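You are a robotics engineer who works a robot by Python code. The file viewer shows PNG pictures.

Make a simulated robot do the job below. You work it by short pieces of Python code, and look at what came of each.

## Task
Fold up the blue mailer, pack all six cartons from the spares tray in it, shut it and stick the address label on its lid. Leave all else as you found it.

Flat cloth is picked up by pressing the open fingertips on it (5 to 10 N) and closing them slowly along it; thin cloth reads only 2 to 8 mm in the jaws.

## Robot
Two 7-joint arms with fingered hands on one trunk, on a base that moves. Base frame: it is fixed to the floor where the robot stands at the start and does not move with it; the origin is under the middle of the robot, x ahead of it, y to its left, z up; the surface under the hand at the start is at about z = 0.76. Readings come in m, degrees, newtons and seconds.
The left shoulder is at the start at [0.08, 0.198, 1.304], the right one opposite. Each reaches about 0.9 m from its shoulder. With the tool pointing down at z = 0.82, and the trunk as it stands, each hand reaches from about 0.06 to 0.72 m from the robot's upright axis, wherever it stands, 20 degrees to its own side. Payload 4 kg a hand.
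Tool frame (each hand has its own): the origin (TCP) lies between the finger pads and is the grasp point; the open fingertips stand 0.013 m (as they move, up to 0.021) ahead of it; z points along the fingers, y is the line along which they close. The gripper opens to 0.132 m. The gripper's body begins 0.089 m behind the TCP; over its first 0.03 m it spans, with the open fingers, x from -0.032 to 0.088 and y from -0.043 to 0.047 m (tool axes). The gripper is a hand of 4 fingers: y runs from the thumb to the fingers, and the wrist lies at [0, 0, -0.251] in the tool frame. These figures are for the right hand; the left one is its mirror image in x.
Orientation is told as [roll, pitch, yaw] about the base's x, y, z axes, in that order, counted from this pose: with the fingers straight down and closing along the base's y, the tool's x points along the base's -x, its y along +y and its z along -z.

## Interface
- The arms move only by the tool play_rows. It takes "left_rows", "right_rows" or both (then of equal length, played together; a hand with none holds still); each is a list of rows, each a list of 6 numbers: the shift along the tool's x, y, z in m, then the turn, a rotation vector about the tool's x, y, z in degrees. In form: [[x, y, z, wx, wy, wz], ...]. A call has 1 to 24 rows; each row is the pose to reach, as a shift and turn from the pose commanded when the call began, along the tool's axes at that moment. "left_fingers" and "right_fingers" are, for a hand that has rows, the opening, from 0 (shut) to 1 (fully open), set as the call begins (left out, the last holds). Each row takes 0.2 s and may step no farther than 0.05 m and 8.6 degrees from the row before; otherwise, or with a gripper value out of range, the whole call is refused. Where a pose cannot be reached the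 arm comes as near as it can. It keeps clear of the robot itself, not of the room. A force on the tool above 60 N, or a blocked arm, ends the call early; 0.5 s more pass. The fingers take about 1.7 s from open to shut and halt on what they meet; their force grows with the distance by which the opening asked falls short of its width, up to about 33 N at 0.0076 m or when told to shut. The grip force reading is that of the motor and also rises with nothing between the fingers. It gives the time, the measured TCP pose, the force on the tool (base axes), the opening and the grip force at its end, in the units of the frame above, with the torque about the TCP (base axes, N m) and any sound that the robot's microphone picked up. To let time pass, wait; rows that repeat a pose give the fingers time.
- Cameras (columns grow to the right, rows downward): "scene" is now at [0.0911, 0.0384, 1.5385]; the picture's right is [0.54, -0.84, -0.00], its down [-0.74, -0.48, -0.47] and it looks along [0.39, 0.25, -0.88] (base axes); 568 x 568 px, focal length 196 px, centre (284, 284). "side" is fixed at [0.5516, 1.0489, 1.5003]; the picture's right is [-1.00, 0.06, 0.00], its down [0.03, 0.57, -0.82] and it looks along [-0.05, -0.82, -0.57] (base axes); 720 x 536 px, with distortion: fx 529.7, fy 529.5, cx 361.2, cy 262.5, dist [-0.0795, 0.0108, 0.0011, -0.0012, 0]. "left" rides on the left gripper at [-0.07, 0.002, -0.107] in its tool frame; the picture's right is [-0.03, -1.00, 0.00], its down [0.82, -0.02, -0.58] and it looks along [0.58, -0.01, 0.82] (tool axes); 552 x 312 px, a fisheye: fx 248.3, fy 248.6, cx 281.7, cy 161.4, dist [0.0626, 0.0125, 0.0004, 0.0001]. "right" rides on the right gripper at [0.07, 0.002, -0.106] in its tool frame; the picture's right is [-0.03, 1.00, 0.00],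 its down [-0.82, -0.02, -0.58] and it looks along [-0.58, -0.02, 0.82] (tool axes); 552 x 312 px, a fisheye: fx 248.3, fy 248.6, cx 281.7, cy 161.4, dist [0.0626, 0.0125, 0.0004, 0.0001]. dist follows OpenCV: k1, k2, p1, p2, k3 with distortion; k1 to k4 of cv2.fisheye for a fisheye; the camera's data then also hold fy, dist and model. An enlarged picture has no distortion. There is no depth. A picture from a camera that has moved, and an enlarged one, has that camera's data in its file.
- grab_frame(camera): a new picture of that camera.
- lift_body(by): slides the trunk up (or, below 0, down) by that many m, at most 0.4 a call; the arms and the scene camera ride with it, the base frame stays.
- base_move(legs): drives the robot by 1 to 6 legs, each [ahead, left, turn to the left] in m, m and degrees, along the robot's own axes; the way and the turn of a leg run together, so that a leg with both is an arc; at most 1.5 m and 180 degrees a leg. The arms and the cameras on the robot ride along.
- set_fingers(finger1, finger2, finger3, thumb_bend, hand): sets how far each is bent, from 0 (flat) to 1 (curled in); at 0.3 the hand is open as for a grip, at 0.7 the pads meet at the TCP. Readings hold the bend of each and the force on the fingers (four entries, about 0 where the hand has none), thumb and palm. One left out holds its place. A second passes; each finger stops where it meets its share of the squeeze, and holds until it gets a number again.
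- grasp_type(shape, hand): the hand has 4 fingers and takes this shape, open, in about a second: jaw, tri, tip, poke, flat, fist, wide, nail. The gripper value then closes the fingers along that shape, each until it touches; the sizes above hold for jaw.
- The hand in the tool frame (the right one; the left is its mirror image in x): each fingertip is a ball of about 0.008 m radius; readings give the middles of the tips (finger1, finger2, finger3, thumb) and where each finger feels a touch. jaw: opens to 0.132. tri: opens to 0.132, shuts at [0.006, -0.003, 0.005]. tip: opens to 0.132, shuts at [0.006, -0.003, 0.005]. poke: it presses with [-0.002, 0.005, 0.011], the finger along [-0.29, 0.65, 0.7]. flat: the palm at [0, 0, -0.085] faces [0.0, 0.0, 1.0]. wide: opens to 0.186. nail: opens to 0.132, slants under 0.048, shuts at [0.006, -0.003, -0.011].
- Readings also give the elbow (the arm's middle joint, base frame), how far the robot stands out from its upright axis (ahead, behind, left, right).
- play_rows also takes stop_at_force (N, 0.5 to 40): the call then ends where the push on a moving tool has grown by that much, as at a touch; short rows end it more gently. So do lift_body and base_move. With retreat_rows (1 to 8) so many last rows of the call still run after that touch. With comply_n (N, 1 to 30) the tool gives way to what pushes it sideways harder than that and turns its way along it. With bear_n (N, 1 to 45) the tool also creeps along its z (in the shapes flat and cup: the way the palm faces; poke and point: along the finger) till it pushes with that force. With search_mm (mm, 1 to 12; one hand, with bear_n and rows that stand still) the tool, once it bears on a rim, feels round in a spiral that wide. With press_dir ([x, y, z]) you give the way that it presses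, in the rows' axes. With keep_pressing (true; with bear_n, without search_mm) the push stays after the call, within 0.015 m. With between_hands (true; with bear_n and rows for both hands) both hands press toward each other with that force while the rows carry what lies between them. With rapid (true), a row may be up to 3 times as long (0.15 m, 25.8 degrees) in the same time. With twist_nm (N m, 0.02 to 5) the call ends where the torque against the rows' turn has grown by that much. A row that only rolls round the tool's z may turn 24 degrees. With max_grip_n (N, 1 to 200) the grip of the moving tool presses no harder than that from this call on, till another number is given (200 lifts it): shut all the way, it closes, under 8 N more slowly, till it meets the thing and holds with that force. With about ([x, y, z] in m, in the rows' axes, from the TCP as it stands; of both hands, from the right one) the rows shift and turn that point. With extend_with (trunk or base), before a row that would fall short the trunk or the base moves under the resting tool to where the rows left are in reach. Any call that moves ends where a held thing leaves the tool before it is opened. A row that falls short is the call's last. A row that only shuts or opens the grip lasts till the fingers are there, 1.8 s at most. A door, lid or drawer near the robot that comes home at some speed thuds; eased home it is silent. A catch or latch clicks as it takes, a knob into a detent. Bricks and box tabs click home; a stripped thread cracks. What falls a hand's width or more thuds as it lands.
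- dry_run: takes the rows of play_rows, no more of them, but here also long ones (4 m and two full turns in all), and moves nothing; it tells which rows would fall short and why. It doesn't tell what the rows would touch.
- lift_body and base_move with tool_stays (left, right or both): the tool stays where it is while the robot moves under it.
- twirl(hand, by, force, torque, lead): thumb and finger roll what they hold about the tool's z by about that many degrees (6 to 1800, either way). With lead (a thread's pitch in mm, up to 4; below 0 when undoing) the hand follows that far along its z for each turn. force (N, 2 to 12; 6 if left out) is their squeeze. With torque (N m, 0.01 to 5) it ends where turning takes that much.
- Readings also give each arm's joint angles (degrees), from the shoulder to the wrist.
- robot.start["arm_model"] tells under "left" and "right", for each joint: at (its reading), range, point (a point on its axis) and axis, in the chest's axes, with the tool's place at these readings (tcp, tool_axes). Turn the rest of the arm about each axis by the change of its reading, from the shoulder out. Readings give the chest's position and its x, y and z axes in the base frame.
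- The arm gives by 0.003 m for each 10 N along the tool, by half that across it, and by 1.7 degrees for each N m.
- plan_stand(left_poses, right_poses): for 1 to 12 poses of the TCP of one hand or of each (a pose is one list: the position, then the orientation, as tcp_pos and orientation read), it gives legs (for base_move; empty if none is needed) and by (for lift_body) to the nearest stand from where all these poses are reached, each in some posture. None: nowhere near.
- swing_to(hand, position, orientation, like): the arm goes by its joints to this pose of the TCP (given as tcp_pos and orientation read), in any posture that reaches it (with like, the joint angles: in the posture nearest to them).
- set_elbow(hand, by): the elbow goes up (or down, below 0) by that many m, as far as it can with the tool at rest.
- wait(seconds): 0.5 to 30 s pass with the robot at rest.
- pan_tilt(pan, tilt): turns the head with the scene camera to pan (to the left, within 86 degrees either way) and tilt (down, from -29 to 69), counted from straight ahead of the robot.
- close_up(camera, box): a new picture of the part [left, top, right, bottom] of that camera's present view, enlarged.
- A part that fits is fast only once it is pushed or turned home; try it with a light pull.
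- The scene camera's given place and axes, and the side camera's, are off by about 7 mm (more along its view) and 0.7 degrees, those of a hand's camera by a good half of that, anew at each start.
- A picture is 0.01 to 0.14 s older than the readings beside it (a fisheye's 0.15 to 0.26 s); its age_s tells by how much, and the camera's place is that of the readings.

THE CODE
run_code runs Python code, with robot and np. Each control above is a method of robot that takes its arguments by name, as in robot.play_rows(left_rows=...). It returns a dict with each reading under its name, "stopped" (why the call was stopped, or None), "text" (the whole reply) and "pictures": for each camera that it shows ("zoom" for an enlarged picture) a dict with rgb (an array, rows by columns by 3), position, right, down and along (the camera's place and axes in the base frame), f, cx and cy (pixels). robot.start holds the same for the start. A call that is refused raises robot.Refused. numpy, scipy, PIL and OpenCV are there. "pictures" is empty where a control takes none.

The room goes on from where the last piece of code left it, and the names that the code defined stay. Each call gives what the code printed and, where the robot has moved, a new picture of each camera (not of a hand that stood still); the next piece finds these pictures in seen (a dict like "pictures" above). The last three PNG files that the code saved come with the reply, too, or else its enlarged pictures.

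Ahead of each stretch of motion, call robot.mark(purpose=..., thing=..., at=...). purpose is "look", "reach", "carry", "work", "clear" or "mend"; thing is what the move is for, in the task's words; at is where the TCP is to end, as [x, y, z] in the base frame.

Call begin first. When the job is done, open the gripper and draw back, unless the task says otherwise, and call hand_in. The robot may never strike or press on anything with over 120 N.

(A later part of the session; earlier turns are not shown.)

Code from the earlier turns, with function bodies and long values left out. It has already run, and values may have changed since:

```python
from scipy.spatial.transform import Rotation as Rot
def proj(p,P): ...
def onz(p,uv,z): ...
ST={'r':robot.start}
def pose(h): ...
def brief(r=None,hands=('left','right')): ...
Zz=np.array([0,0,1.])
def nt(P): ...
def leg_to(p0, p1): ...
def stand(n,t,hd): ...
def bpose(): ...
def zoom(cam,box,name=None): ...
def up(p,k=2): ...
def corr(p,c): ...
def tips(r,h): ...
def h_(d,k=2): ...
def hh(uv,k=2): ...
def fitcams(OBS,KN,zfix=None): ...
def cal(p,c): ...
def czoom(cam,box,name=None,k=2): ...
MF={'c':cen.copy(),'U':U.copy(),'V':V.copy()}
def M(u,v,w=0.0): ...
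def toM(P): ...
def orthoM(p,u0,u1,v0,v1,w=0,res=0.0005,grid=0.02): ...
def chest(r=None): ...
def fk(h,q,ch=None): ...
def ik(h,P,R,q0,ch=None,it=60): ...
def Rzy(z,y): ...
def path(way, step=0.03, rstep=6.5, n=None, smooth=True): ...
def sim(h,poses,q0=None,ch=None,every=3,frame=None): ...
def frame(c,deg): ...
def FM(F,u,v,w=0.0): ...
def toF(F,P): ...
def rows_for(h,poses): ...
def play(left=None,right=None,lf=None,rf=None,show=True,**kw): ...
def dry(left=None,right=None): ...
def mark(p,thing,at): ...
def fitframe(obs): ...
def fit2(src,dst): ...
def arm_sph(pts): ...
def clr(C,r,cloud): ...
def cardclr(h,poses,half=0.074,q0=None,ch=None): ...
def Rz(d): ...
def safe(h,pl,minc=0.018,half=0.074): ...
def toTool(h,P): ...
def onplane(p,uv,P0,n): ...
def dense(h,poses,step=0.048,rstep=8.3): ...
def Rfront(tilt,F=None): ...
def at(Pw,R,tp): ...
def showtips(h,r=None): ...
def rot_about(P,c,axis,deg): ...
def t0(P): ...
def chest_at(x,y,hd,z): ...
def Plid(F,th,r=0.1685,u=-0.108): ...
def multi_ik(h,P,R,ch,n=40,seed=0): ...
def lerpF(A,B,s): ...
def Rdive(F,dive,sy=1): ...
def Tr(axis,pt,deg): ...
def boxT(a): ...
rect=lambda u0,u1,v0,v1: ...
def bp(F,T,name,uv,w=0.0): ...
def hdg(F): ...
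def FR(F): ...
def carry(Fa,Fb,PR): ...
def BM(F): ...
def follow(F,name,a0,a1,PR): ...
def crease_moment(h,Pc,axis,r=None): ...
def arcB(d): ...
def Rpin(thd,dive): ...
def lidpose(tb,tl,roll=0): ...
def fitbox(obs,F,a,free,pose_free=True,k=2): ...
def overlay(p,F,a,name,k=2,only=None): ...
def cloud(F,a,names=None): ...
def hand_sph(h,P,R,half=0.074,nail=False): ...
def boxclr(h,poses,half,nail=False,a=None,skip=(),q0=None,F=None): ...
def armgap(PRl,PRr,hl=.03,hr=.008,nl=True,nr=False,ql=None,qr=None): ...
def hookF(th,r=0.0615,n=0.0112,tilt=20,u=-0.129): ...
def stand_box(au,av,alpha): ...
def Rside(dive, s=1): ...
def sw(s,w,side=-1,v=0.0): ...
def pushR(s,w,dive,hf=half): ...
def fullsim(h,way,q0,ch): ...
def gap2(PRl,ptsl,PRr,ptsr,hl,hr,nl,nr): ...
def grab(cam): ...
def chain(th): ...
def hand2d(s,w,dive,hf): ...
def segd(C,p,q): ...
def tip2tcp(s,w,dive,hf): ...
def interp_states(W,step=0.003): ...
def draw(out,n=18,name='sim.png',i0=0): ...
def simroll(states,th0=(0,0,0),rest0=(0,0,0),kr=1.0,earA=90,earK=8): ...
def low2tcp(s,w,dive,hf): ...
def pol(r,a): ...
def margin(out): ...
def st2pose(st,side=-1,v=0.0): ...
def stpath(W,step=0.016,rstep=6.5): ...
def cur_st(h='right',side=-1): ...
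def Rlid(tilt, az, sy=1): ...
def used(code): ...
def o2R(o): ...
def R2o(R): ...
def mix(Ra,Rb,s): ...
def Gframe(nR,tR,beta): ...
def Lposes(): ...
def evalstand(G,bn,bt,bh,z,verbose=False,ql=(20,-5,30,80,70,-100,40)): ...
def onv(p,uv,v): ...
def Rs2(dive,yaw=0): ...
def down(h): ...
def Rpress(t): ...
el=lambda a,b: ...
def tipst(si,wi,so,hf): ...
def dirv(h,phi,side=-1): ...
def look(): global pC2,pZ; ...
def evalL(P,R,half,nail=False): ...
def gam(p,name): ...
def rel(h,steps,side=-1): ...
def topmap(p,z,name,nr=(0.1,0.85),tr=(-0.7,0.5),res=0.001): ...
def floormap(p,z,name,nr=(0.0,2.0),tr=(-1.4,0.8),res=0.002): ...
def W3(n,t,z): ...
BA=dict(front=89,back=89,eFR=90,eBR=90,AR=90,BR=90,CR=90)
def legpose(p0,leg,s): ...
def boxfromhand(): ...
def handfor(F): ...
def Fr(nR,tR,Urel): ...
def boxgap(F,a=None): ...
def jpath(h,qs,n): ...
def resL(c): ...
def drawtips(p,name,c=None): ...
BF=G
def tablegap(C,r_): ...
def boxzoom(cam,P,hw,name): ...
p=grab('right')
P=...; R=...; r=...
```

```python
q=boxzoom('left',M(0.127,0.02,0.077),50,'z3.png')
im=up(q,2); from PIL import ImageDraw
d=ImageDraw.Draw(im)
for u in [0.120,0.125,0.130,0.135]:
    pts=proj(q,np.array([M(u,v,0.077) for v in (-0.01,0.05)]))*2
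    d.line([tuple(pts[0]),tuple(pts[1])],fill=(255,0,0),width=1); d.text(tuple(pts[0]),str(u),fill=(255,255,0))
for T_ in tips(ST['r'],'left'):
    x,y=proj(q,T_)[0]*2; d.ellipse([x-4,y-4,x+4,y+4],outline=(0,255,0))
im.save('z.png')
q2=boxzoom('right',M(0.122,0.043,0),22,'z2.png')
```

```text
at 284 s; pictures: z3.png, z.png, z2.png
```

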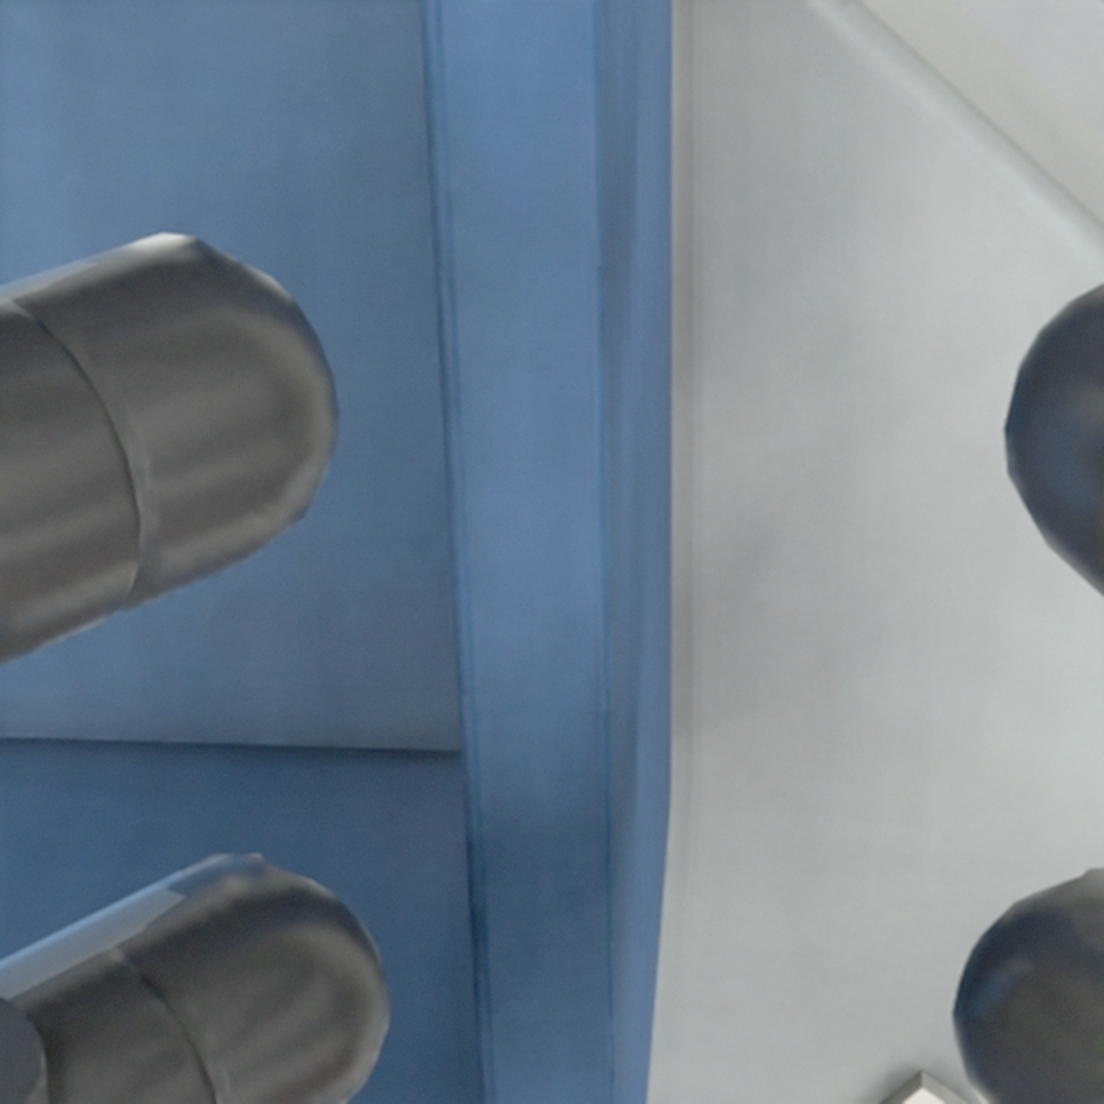

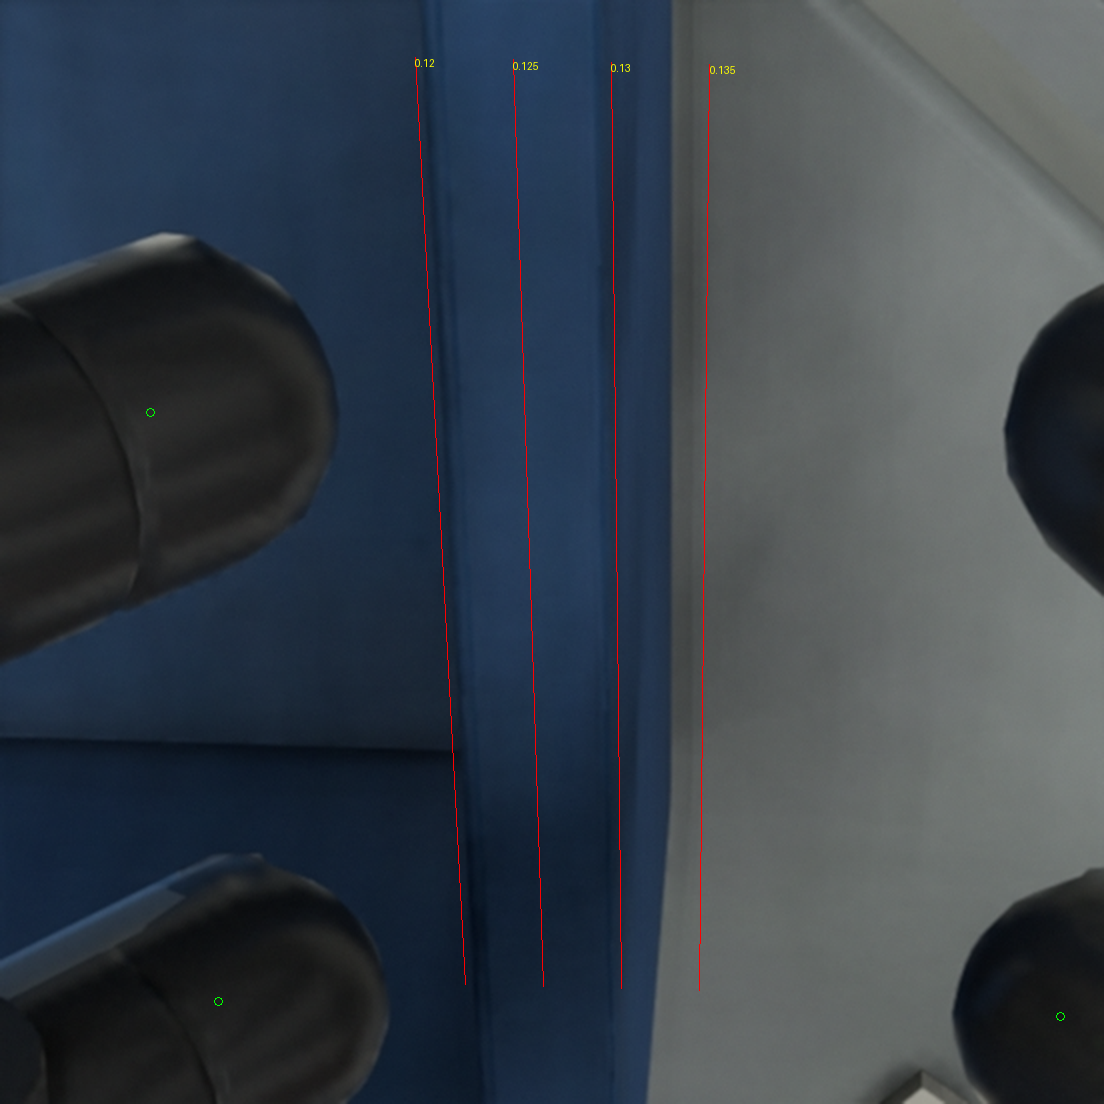

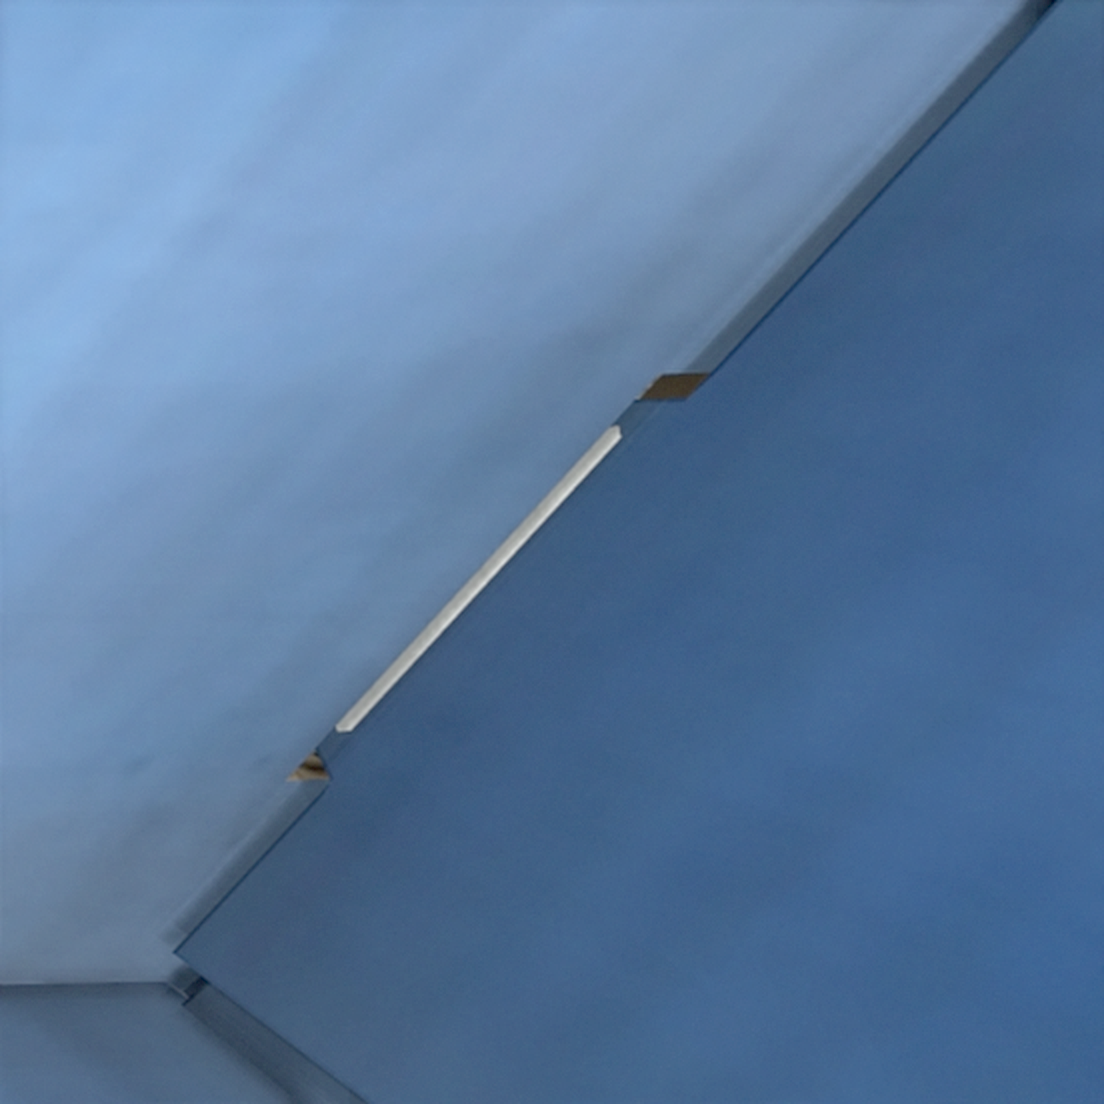

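```python
P,R=pose('left'); m=toM(P); print(m)
Rv=Rzy(-Zz,-MF['U']) if R[:,1]@MF['U']<0 else Rzy(-Zz,MF['U'])
tgt=M(0.127,0.022,0.094)
mark('work','mailer side wall',M(0.127,0.022,0.088))
r=play(left=[(0.5*(P+tgt)+0.002*Zz,mix(R,Rv,.5)),(tgt+0.002*Zz,Rv),(tgt,Rv)],lf=0.0); showtips('left')
```

```text
[0.13259589 0.02028881 0.0994    ]
t 284.7 stopped: None | base [1.2321, -0.5766, 154.4] chest z 1.2911
  left [0.7457, -0.301, 0.8567] [0.0, -0.1, -22.5] F [-0.9, 0.1, -0.2] open 0.0036 grip 0.0 ff [0.0, 0.0, 0.1, 0.1, 0.0, 0.0] elbow [0.9389, -0.5411, 1.0972] q [-25.8, 18.5, 49.1, 30.4, 41.7, -121.4, -19.3]
  right [0.8578, -0.0814, 0.7998] [1.6, -0.3, 157.7] F [-0.4, -1.2, 11.3] open 0.0118 grip 24.9 ff [21.7, 25.7, 23.1, 0.0, 22.8, 0.0] elbow [1.1114, -0.2581, 1.0547] q [11.0, 4.4, 49.5, 42.7, 42.0, -119.1, -63.8]
  TEXT: left joints allow a turn about the tool's z of: [160.0, -200.0] | stops so far: 3
  tips [[0.1147, 0.003, 0.0882], [0.1154, 0.0389, 0.0871], [0.1368, 0.0391, 0.0871], [0.1358, 0.0025, 0.0876]] F(uvw) [ 0.3  0.9 -0.2] ff [0.0, 0.0, 0.1, 0.1, 0.0, 0.0]
at 285 s; pictures: scene, left, side
```

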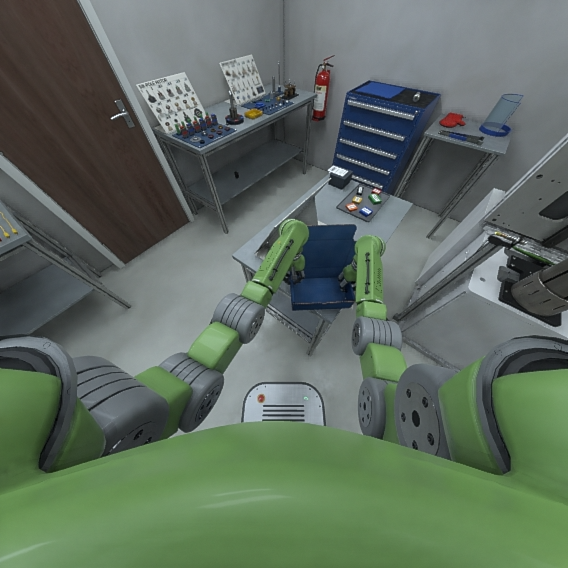

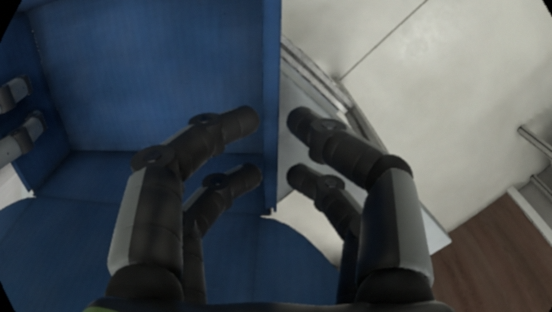

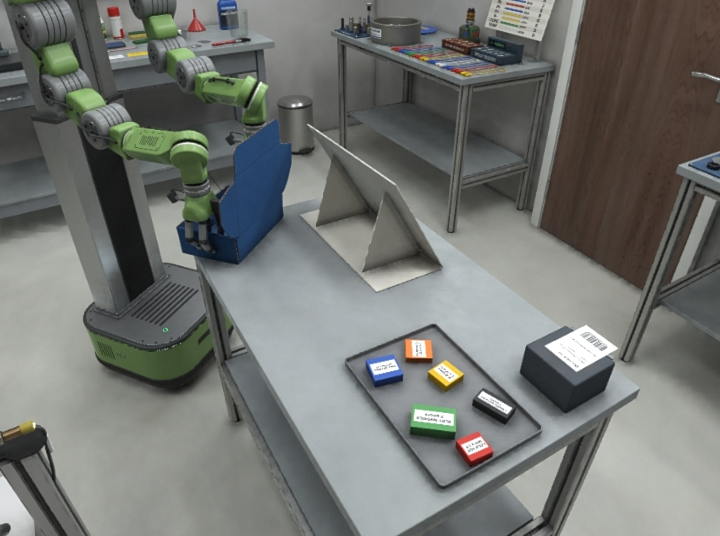

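```python
P,R=pose('left'); tgt=P+0.0015*MF['U']
r=play(left=[(tgt,R)]*8,bear_n=25,press_dir=down('left')); showtips('left')
q2=boxzoom('right',M(0.122,0.043,0),22,'z2.png')
q=boxzoom('left',M(0.127,0.02,0.077),50,'z3.png')
```

```text
t 286.8 stopped: None | base [1.2321, -0.5766, 154.4] chest z 1.2918
  left [0.7454, -0.3001, 0.8507] [0.4, 0.5, -22.8] F [6.8, -0.7, 24.8] open 0.0 grip 19.0 ff [0.1, 0.0, 0.0, 0.0, 0.1, 0.0] elbow [0.9341, -0.5441, 1.0975] q [-25.7, 18.9, 47.5, 30.8, 40.6, -119.1, -21.0]
  right [0.8581, -0.0818, 0.7999] [1.6, -0.6, 157.6] F [-4.4, 0.4, 10.4] open 0.0119 grip 24.9 ff [21.9, 25.1, 22.8, 0.1, 22.8, 0.0] elbow [1.1101, -0.2597, 1.0542] q [10.9, 4.9, 48.9, 42.4, 41.7, -118.5, -64.0]
  TEXT: left joints allow a turn about the tool's z of: [160.0, -200.0] | stops so far: 3
  tips [[0.1191, 0.0035, 0.0838], [0.1204, 0.0395, 0.0836], [0.1309, 0.0396, 0.0839], [0.1292, 0.0032, 0.0818]] F(uvw) [-2.  -6.5 24.8] ff [0.1, 0.0, 0.0, 0.0, 0.1, 0.0]
at 287 s; pictures: scene, left, side, z2.png, z3.png
```

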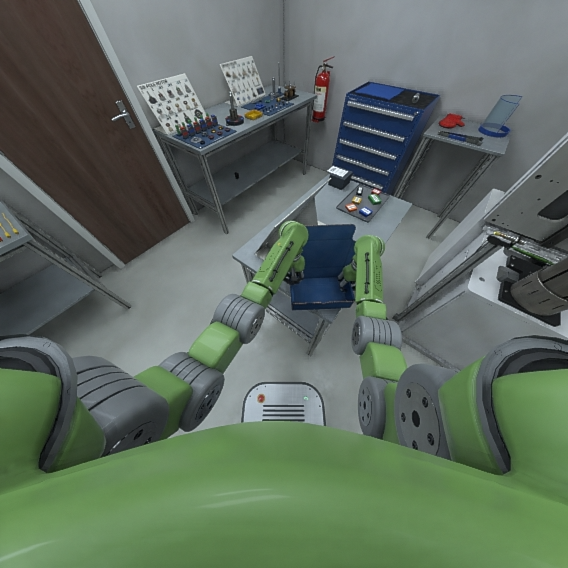

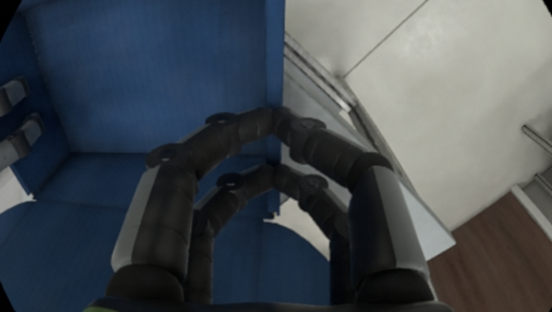

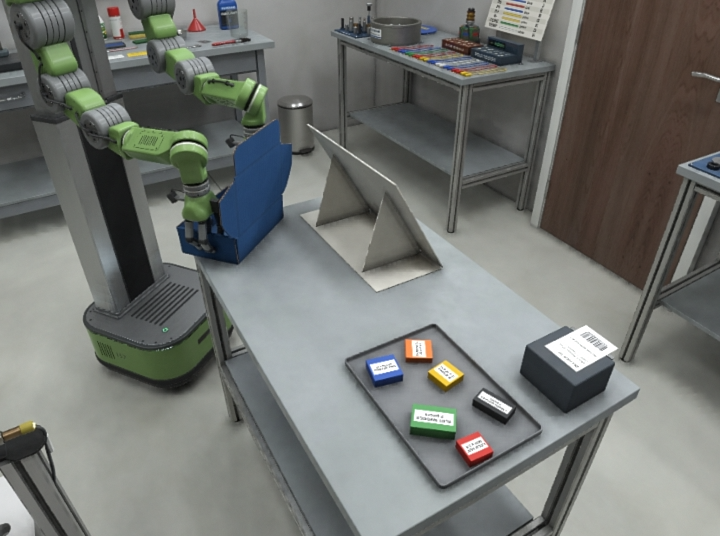

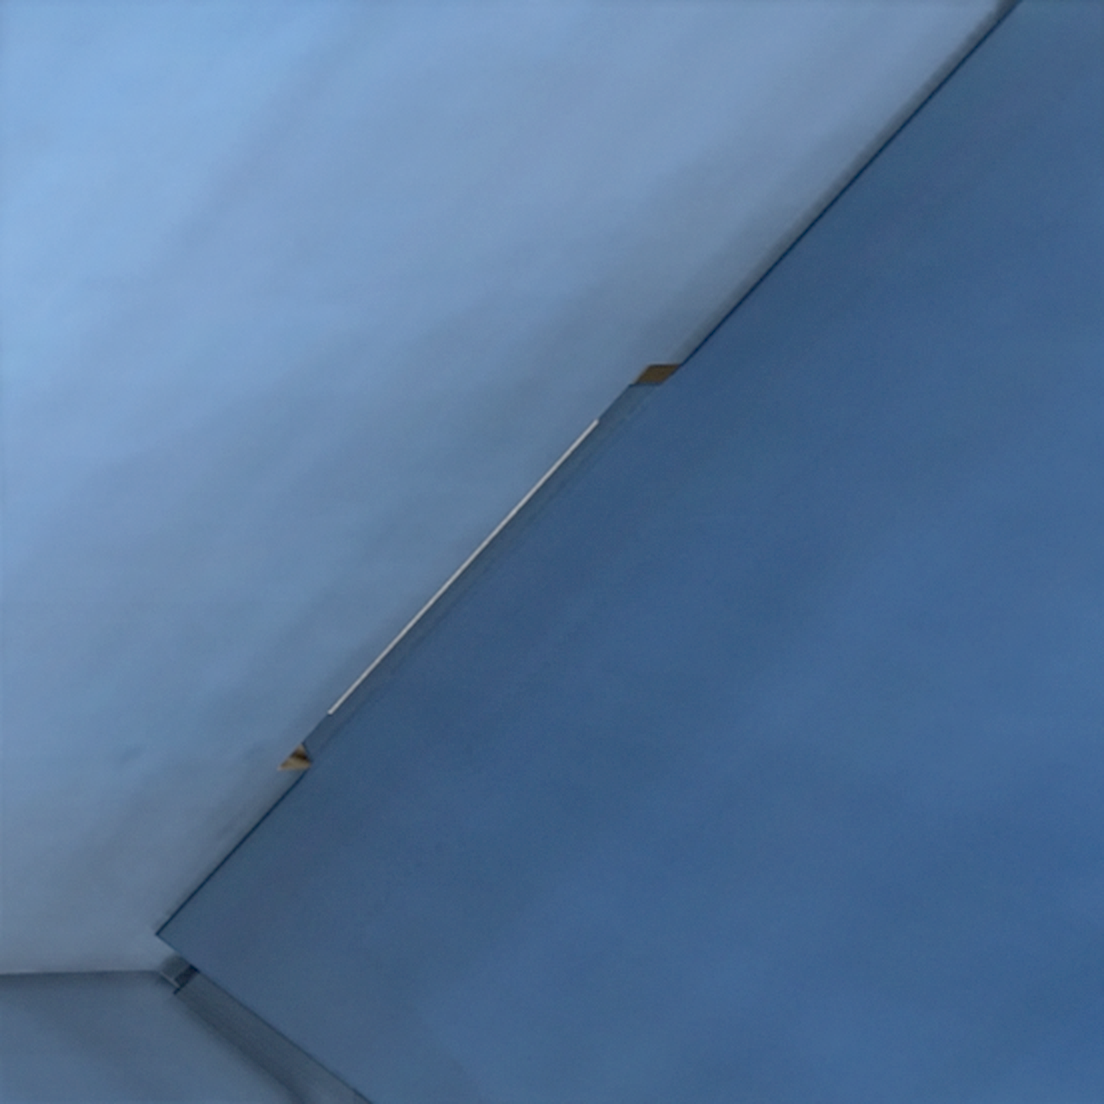

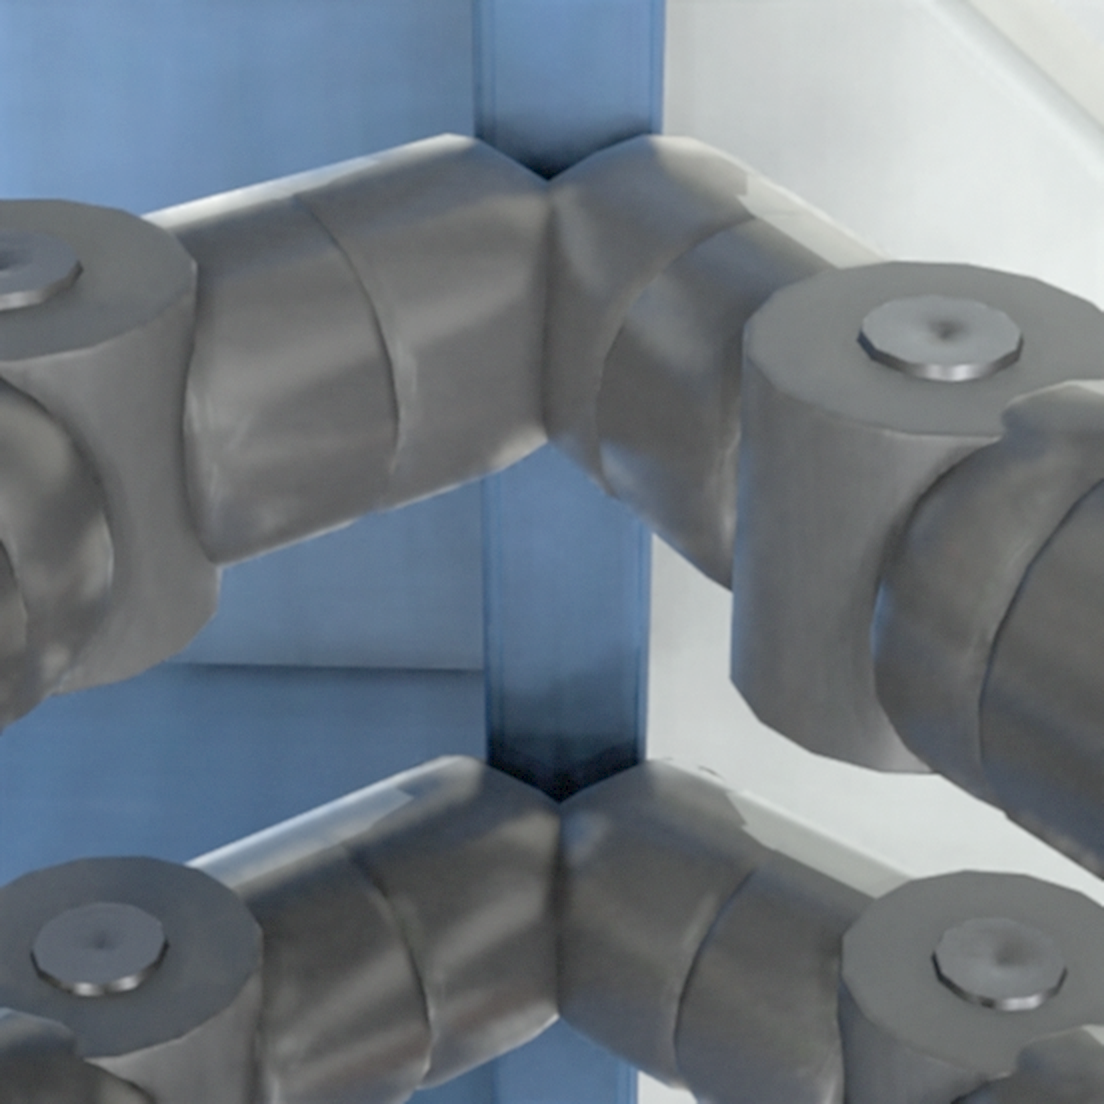

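```python
P,R=pose('left')
# tilt so that inner (-u) tips go down
ax=np.cross(-MF['U'],-Zz); Rt=Rot.from_rotvec(ax*np.radians(5)).as_matrix()
print((Rt@(-MF['U']))[2])
rows=path([(P,R),(P,Rt@R)],n=3)
r=play(left=rows+[rows[-1]]*3,bear_n=36,press_dir=down('left')); showtips('left')
q2=boxzoom('right',M(0.122,0.043,0),22,'z2.png')
```

```text
-0.08715574274765818
t 288.5 stopped: None | base [1.2321, -0.5766, 154.4] chest z 1.2907
  left [0.7429, -0.2988, 0.8485] [-4.3, 1.0, -23.1] F [5.8, 1.2, 35.5] open 0.0 grip 32.8 ff [0.1, 44.8, 37.1, 0.1, 0.0, 0.1] elbow [0.937, -0.5291, 1.1048] q [-27.7, 23.0, 44.3, 28.1, 36.5, -119.5, -19.8]
  right [0.8605, -0.0837, 0.7998] [1.6, -0.5, 157.6] F [-2.4, -2.4, 13.6] open 0.012 grip 24.8 ff [23.6, 25.1, 24.5, 0.0, 21.3, 0.0] elbow [1.1122, -0.2612, 1.0536] q [10.8, 4.8, 48.9, 42.4, 41.7, -118.4, -63.8]
  TEXT: left joints allow a turn about the tool's z of: [160.0, -190.0] | stops so far: 3
  tips [[0.1202, 0.0073, 0.0808], [0.1189, 0.0424, 0.0811], [0.1308, 0.0425, 0.0823], [0.1295, 0.0061, 0.0797]] F(uvw) [-3.4 -4.9 35.5] ff [0.1, 44.8, 37.1, 0.1, 0.0, 0.1]
  touch [None, [0.0189, 0.0044, 0.0116], [0.0166, -0.0013, 0.0095], None]
at 288 s; pictures: scene, left, side, z2.png
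```

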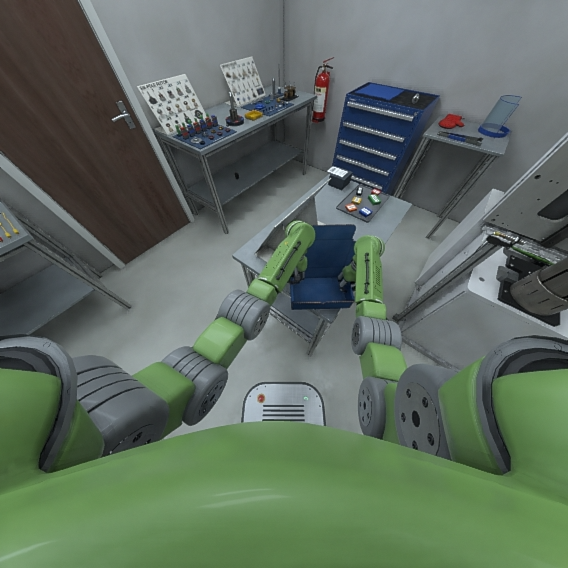

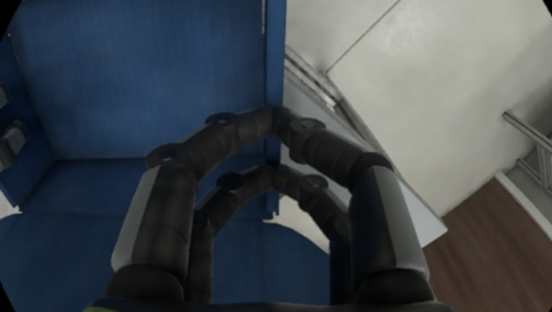

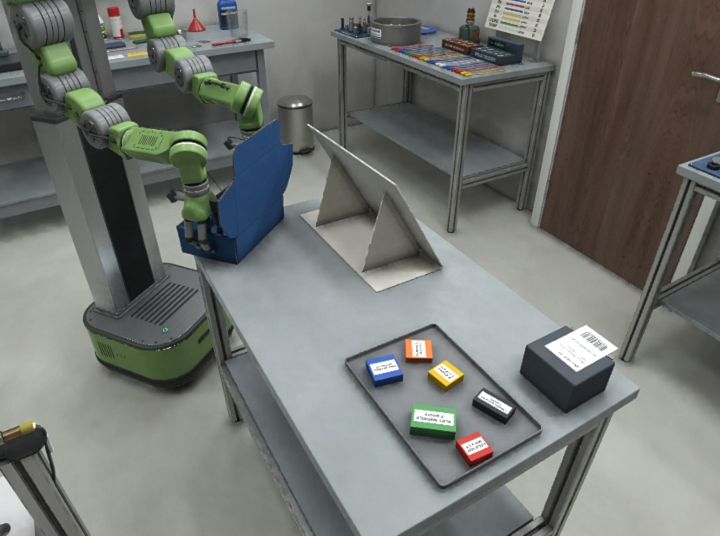

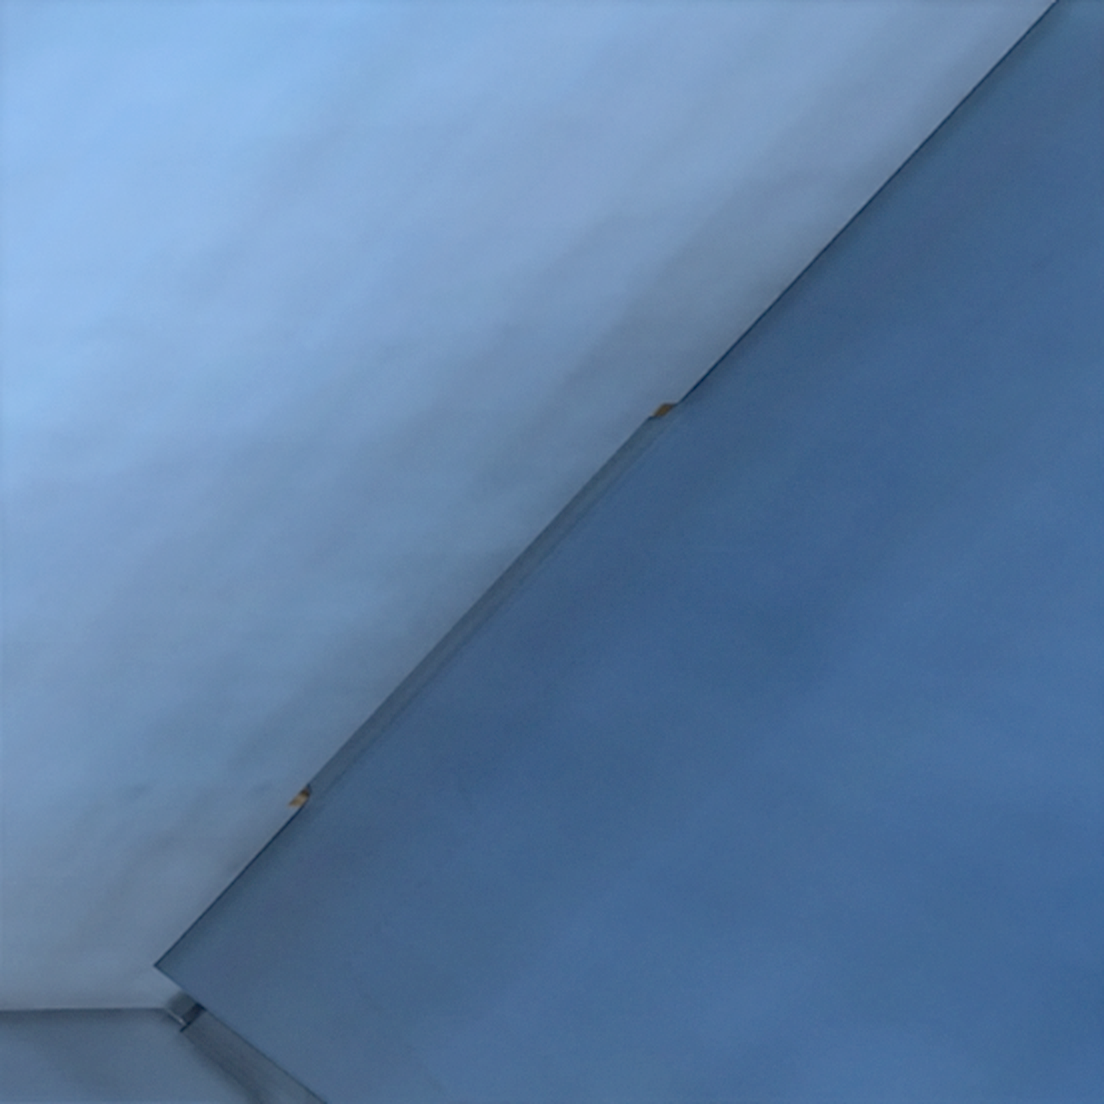

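```python
q2=boxzoom('right',M(0.122,-0.043,0),22,'z2.png')
q=boxzoom('left',M(0.122,-0.043,0),35,'z3.png')
```

```text
at 288 s; pictures: z2.png, z3.png
```

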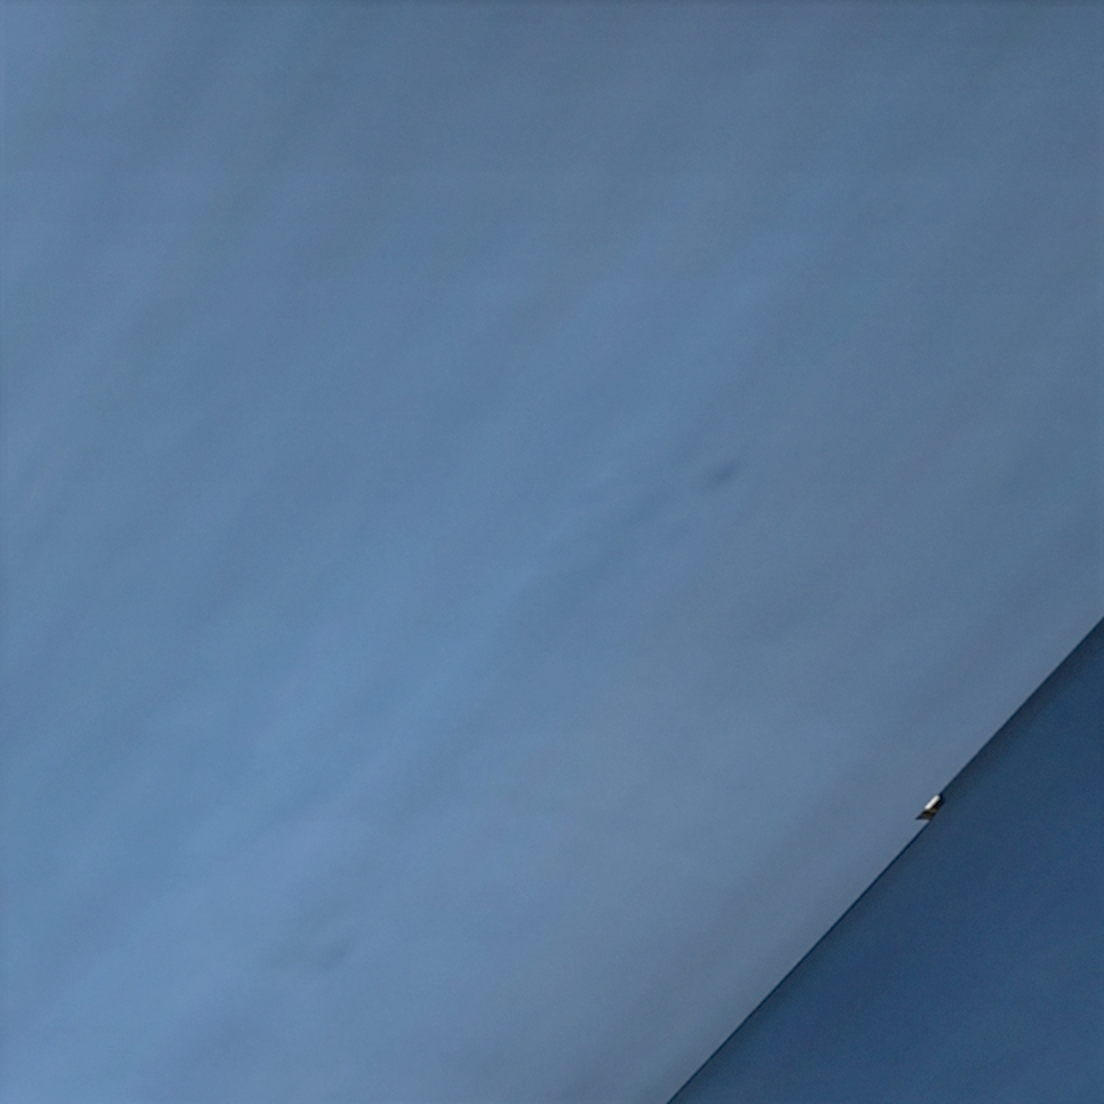

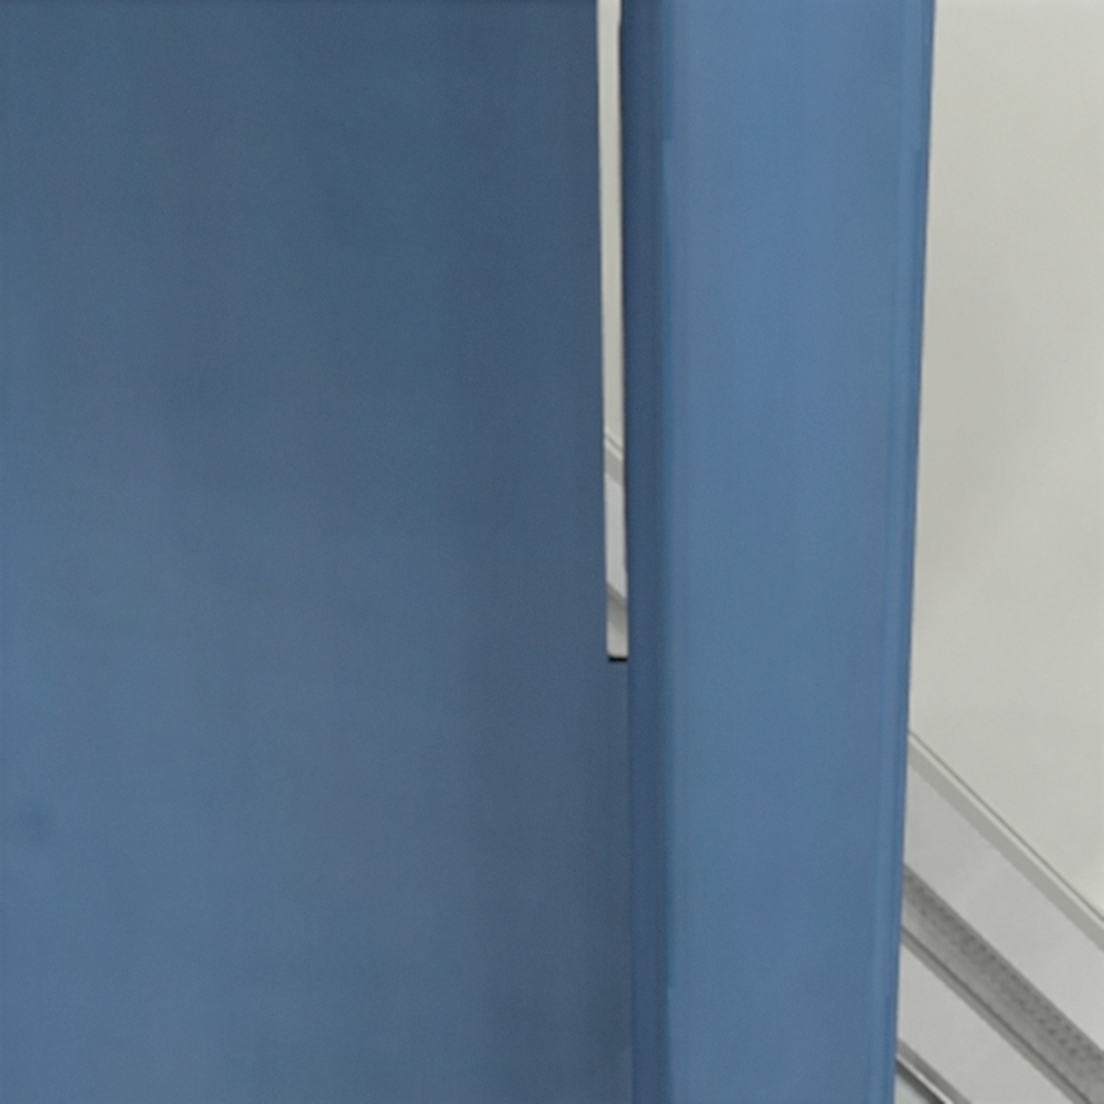

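```python
p=czoom('scene',[300,60,540,300],'a.png')
print(robot.start['pictures'].keys() if 'pictures' in robot.start else robot.start.keys())
```

```text
dict_keys(['scene', 'right', 'left', 'side'])
at 288 s; pictures: a.png
```

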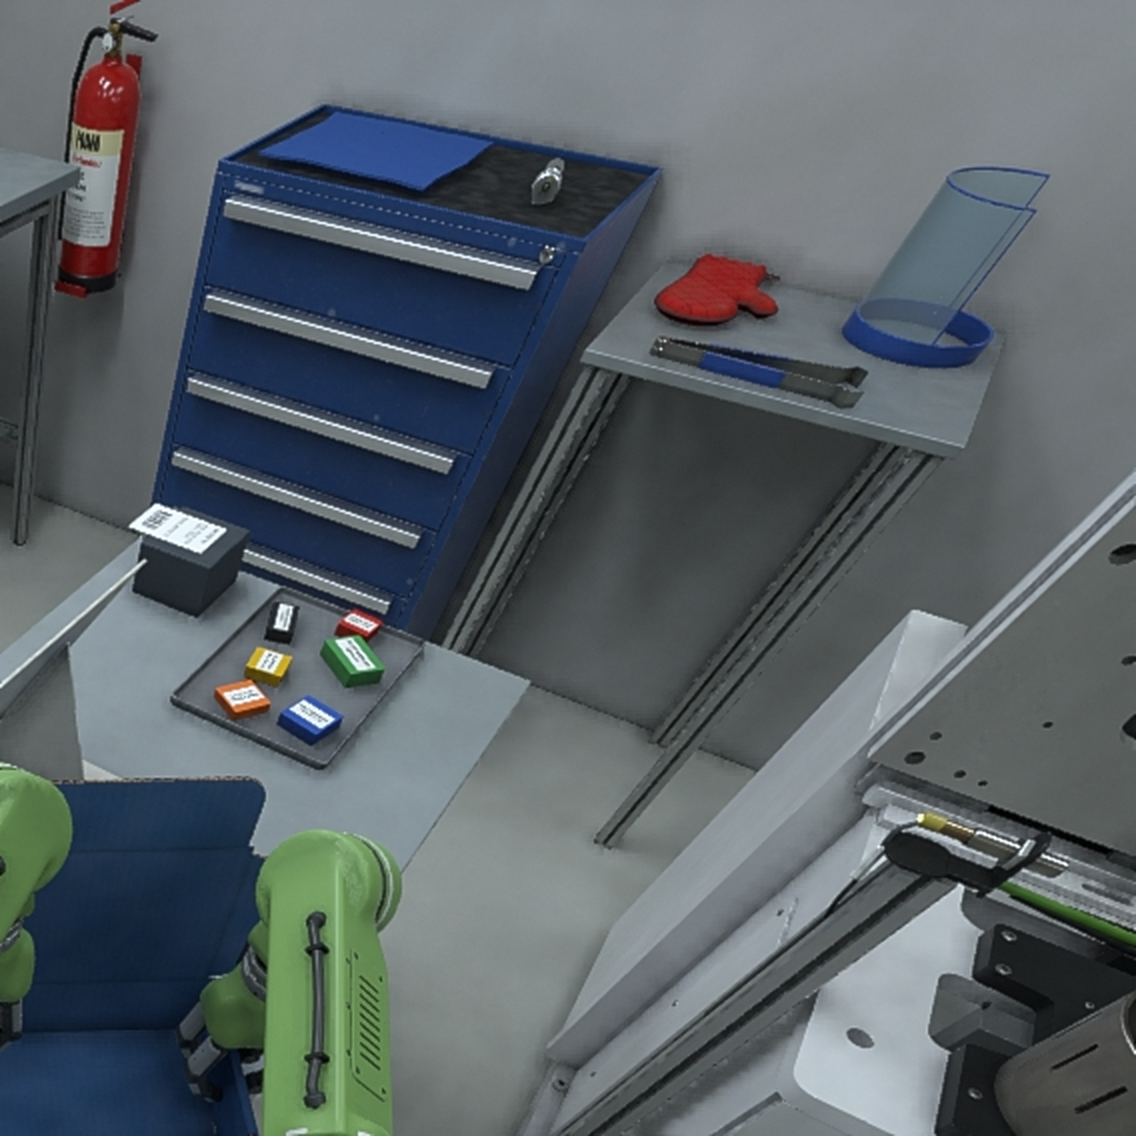

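```python
print('leg',nt(onz(p,hh((600,843)),0)), 'back leg',nt(onz(p,hh((655,742)),0)),'far table leg',nt(onz(p,hh((20,545)),0)))
for z in (0.8,0.85,0.9,0.95,1.0):
    print(z,'small table',nt(onz(p,[hh((585,350)),hh((968,445))],z)).tolist(),'cab',nt(onz(p,[hh((220,160)),hh((582,240)),hh((660,170))],z)).tolist())
ps=grab('scene'); floormap(ps,0.0,'a.png',nr=(-1.2,1.6),tr=(-1.6,1.8),res=0.003)
p0=robot.start['pictures']['scene']; up(p0,2).save('b.png')
```

```text
leg [[1.059 1.207 0.   ]] back leg [[1.061 1.654 0.   ]] far table leg [[-0.716  1.428  0.   ]]
0.8 small table [[0.515, 1.346, 0.8], [1.119, 1.36, 0.8]] cab [[-0.529, 1.901, 0.8], [0.341, 1.899, 0.8], [0.348, 2.479, 0.8]]
0.85 small table [[0.533, 1.188, 0.85], [1.097, 1.202, 0.85]] cab [[-0.44, 1.706, 0.85], [0.371, 1.704, 0.85], [0.378, 2.245, 0.85]]
0.9 small table [[0.552, 1.03, 0.9], [1.074, 1.043, 0.9]] cab [[-0.351, 1.511, 0.9], [0.401, 1.509, 0.9], [0.407, 2.011, 0.9]]
0.95 small table [[0.57, 0.872, 0.95], [1.052, 0.884, 0.95]] cab [[-0.262, 1.315, 0.95], [0.432, 1.314, 0.95], [0.437, 1.777, 0.95]]
1.0 small table [[0.589, 0.715, 1.0], [1.03, 0.725, 1.0]] cab [[-0.173, 1.12, 1.0], [0.462, 1.119, 1.0], [0.467, 1.542, 1.0]]
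at 288 s; pictures: a.png, b.png
```

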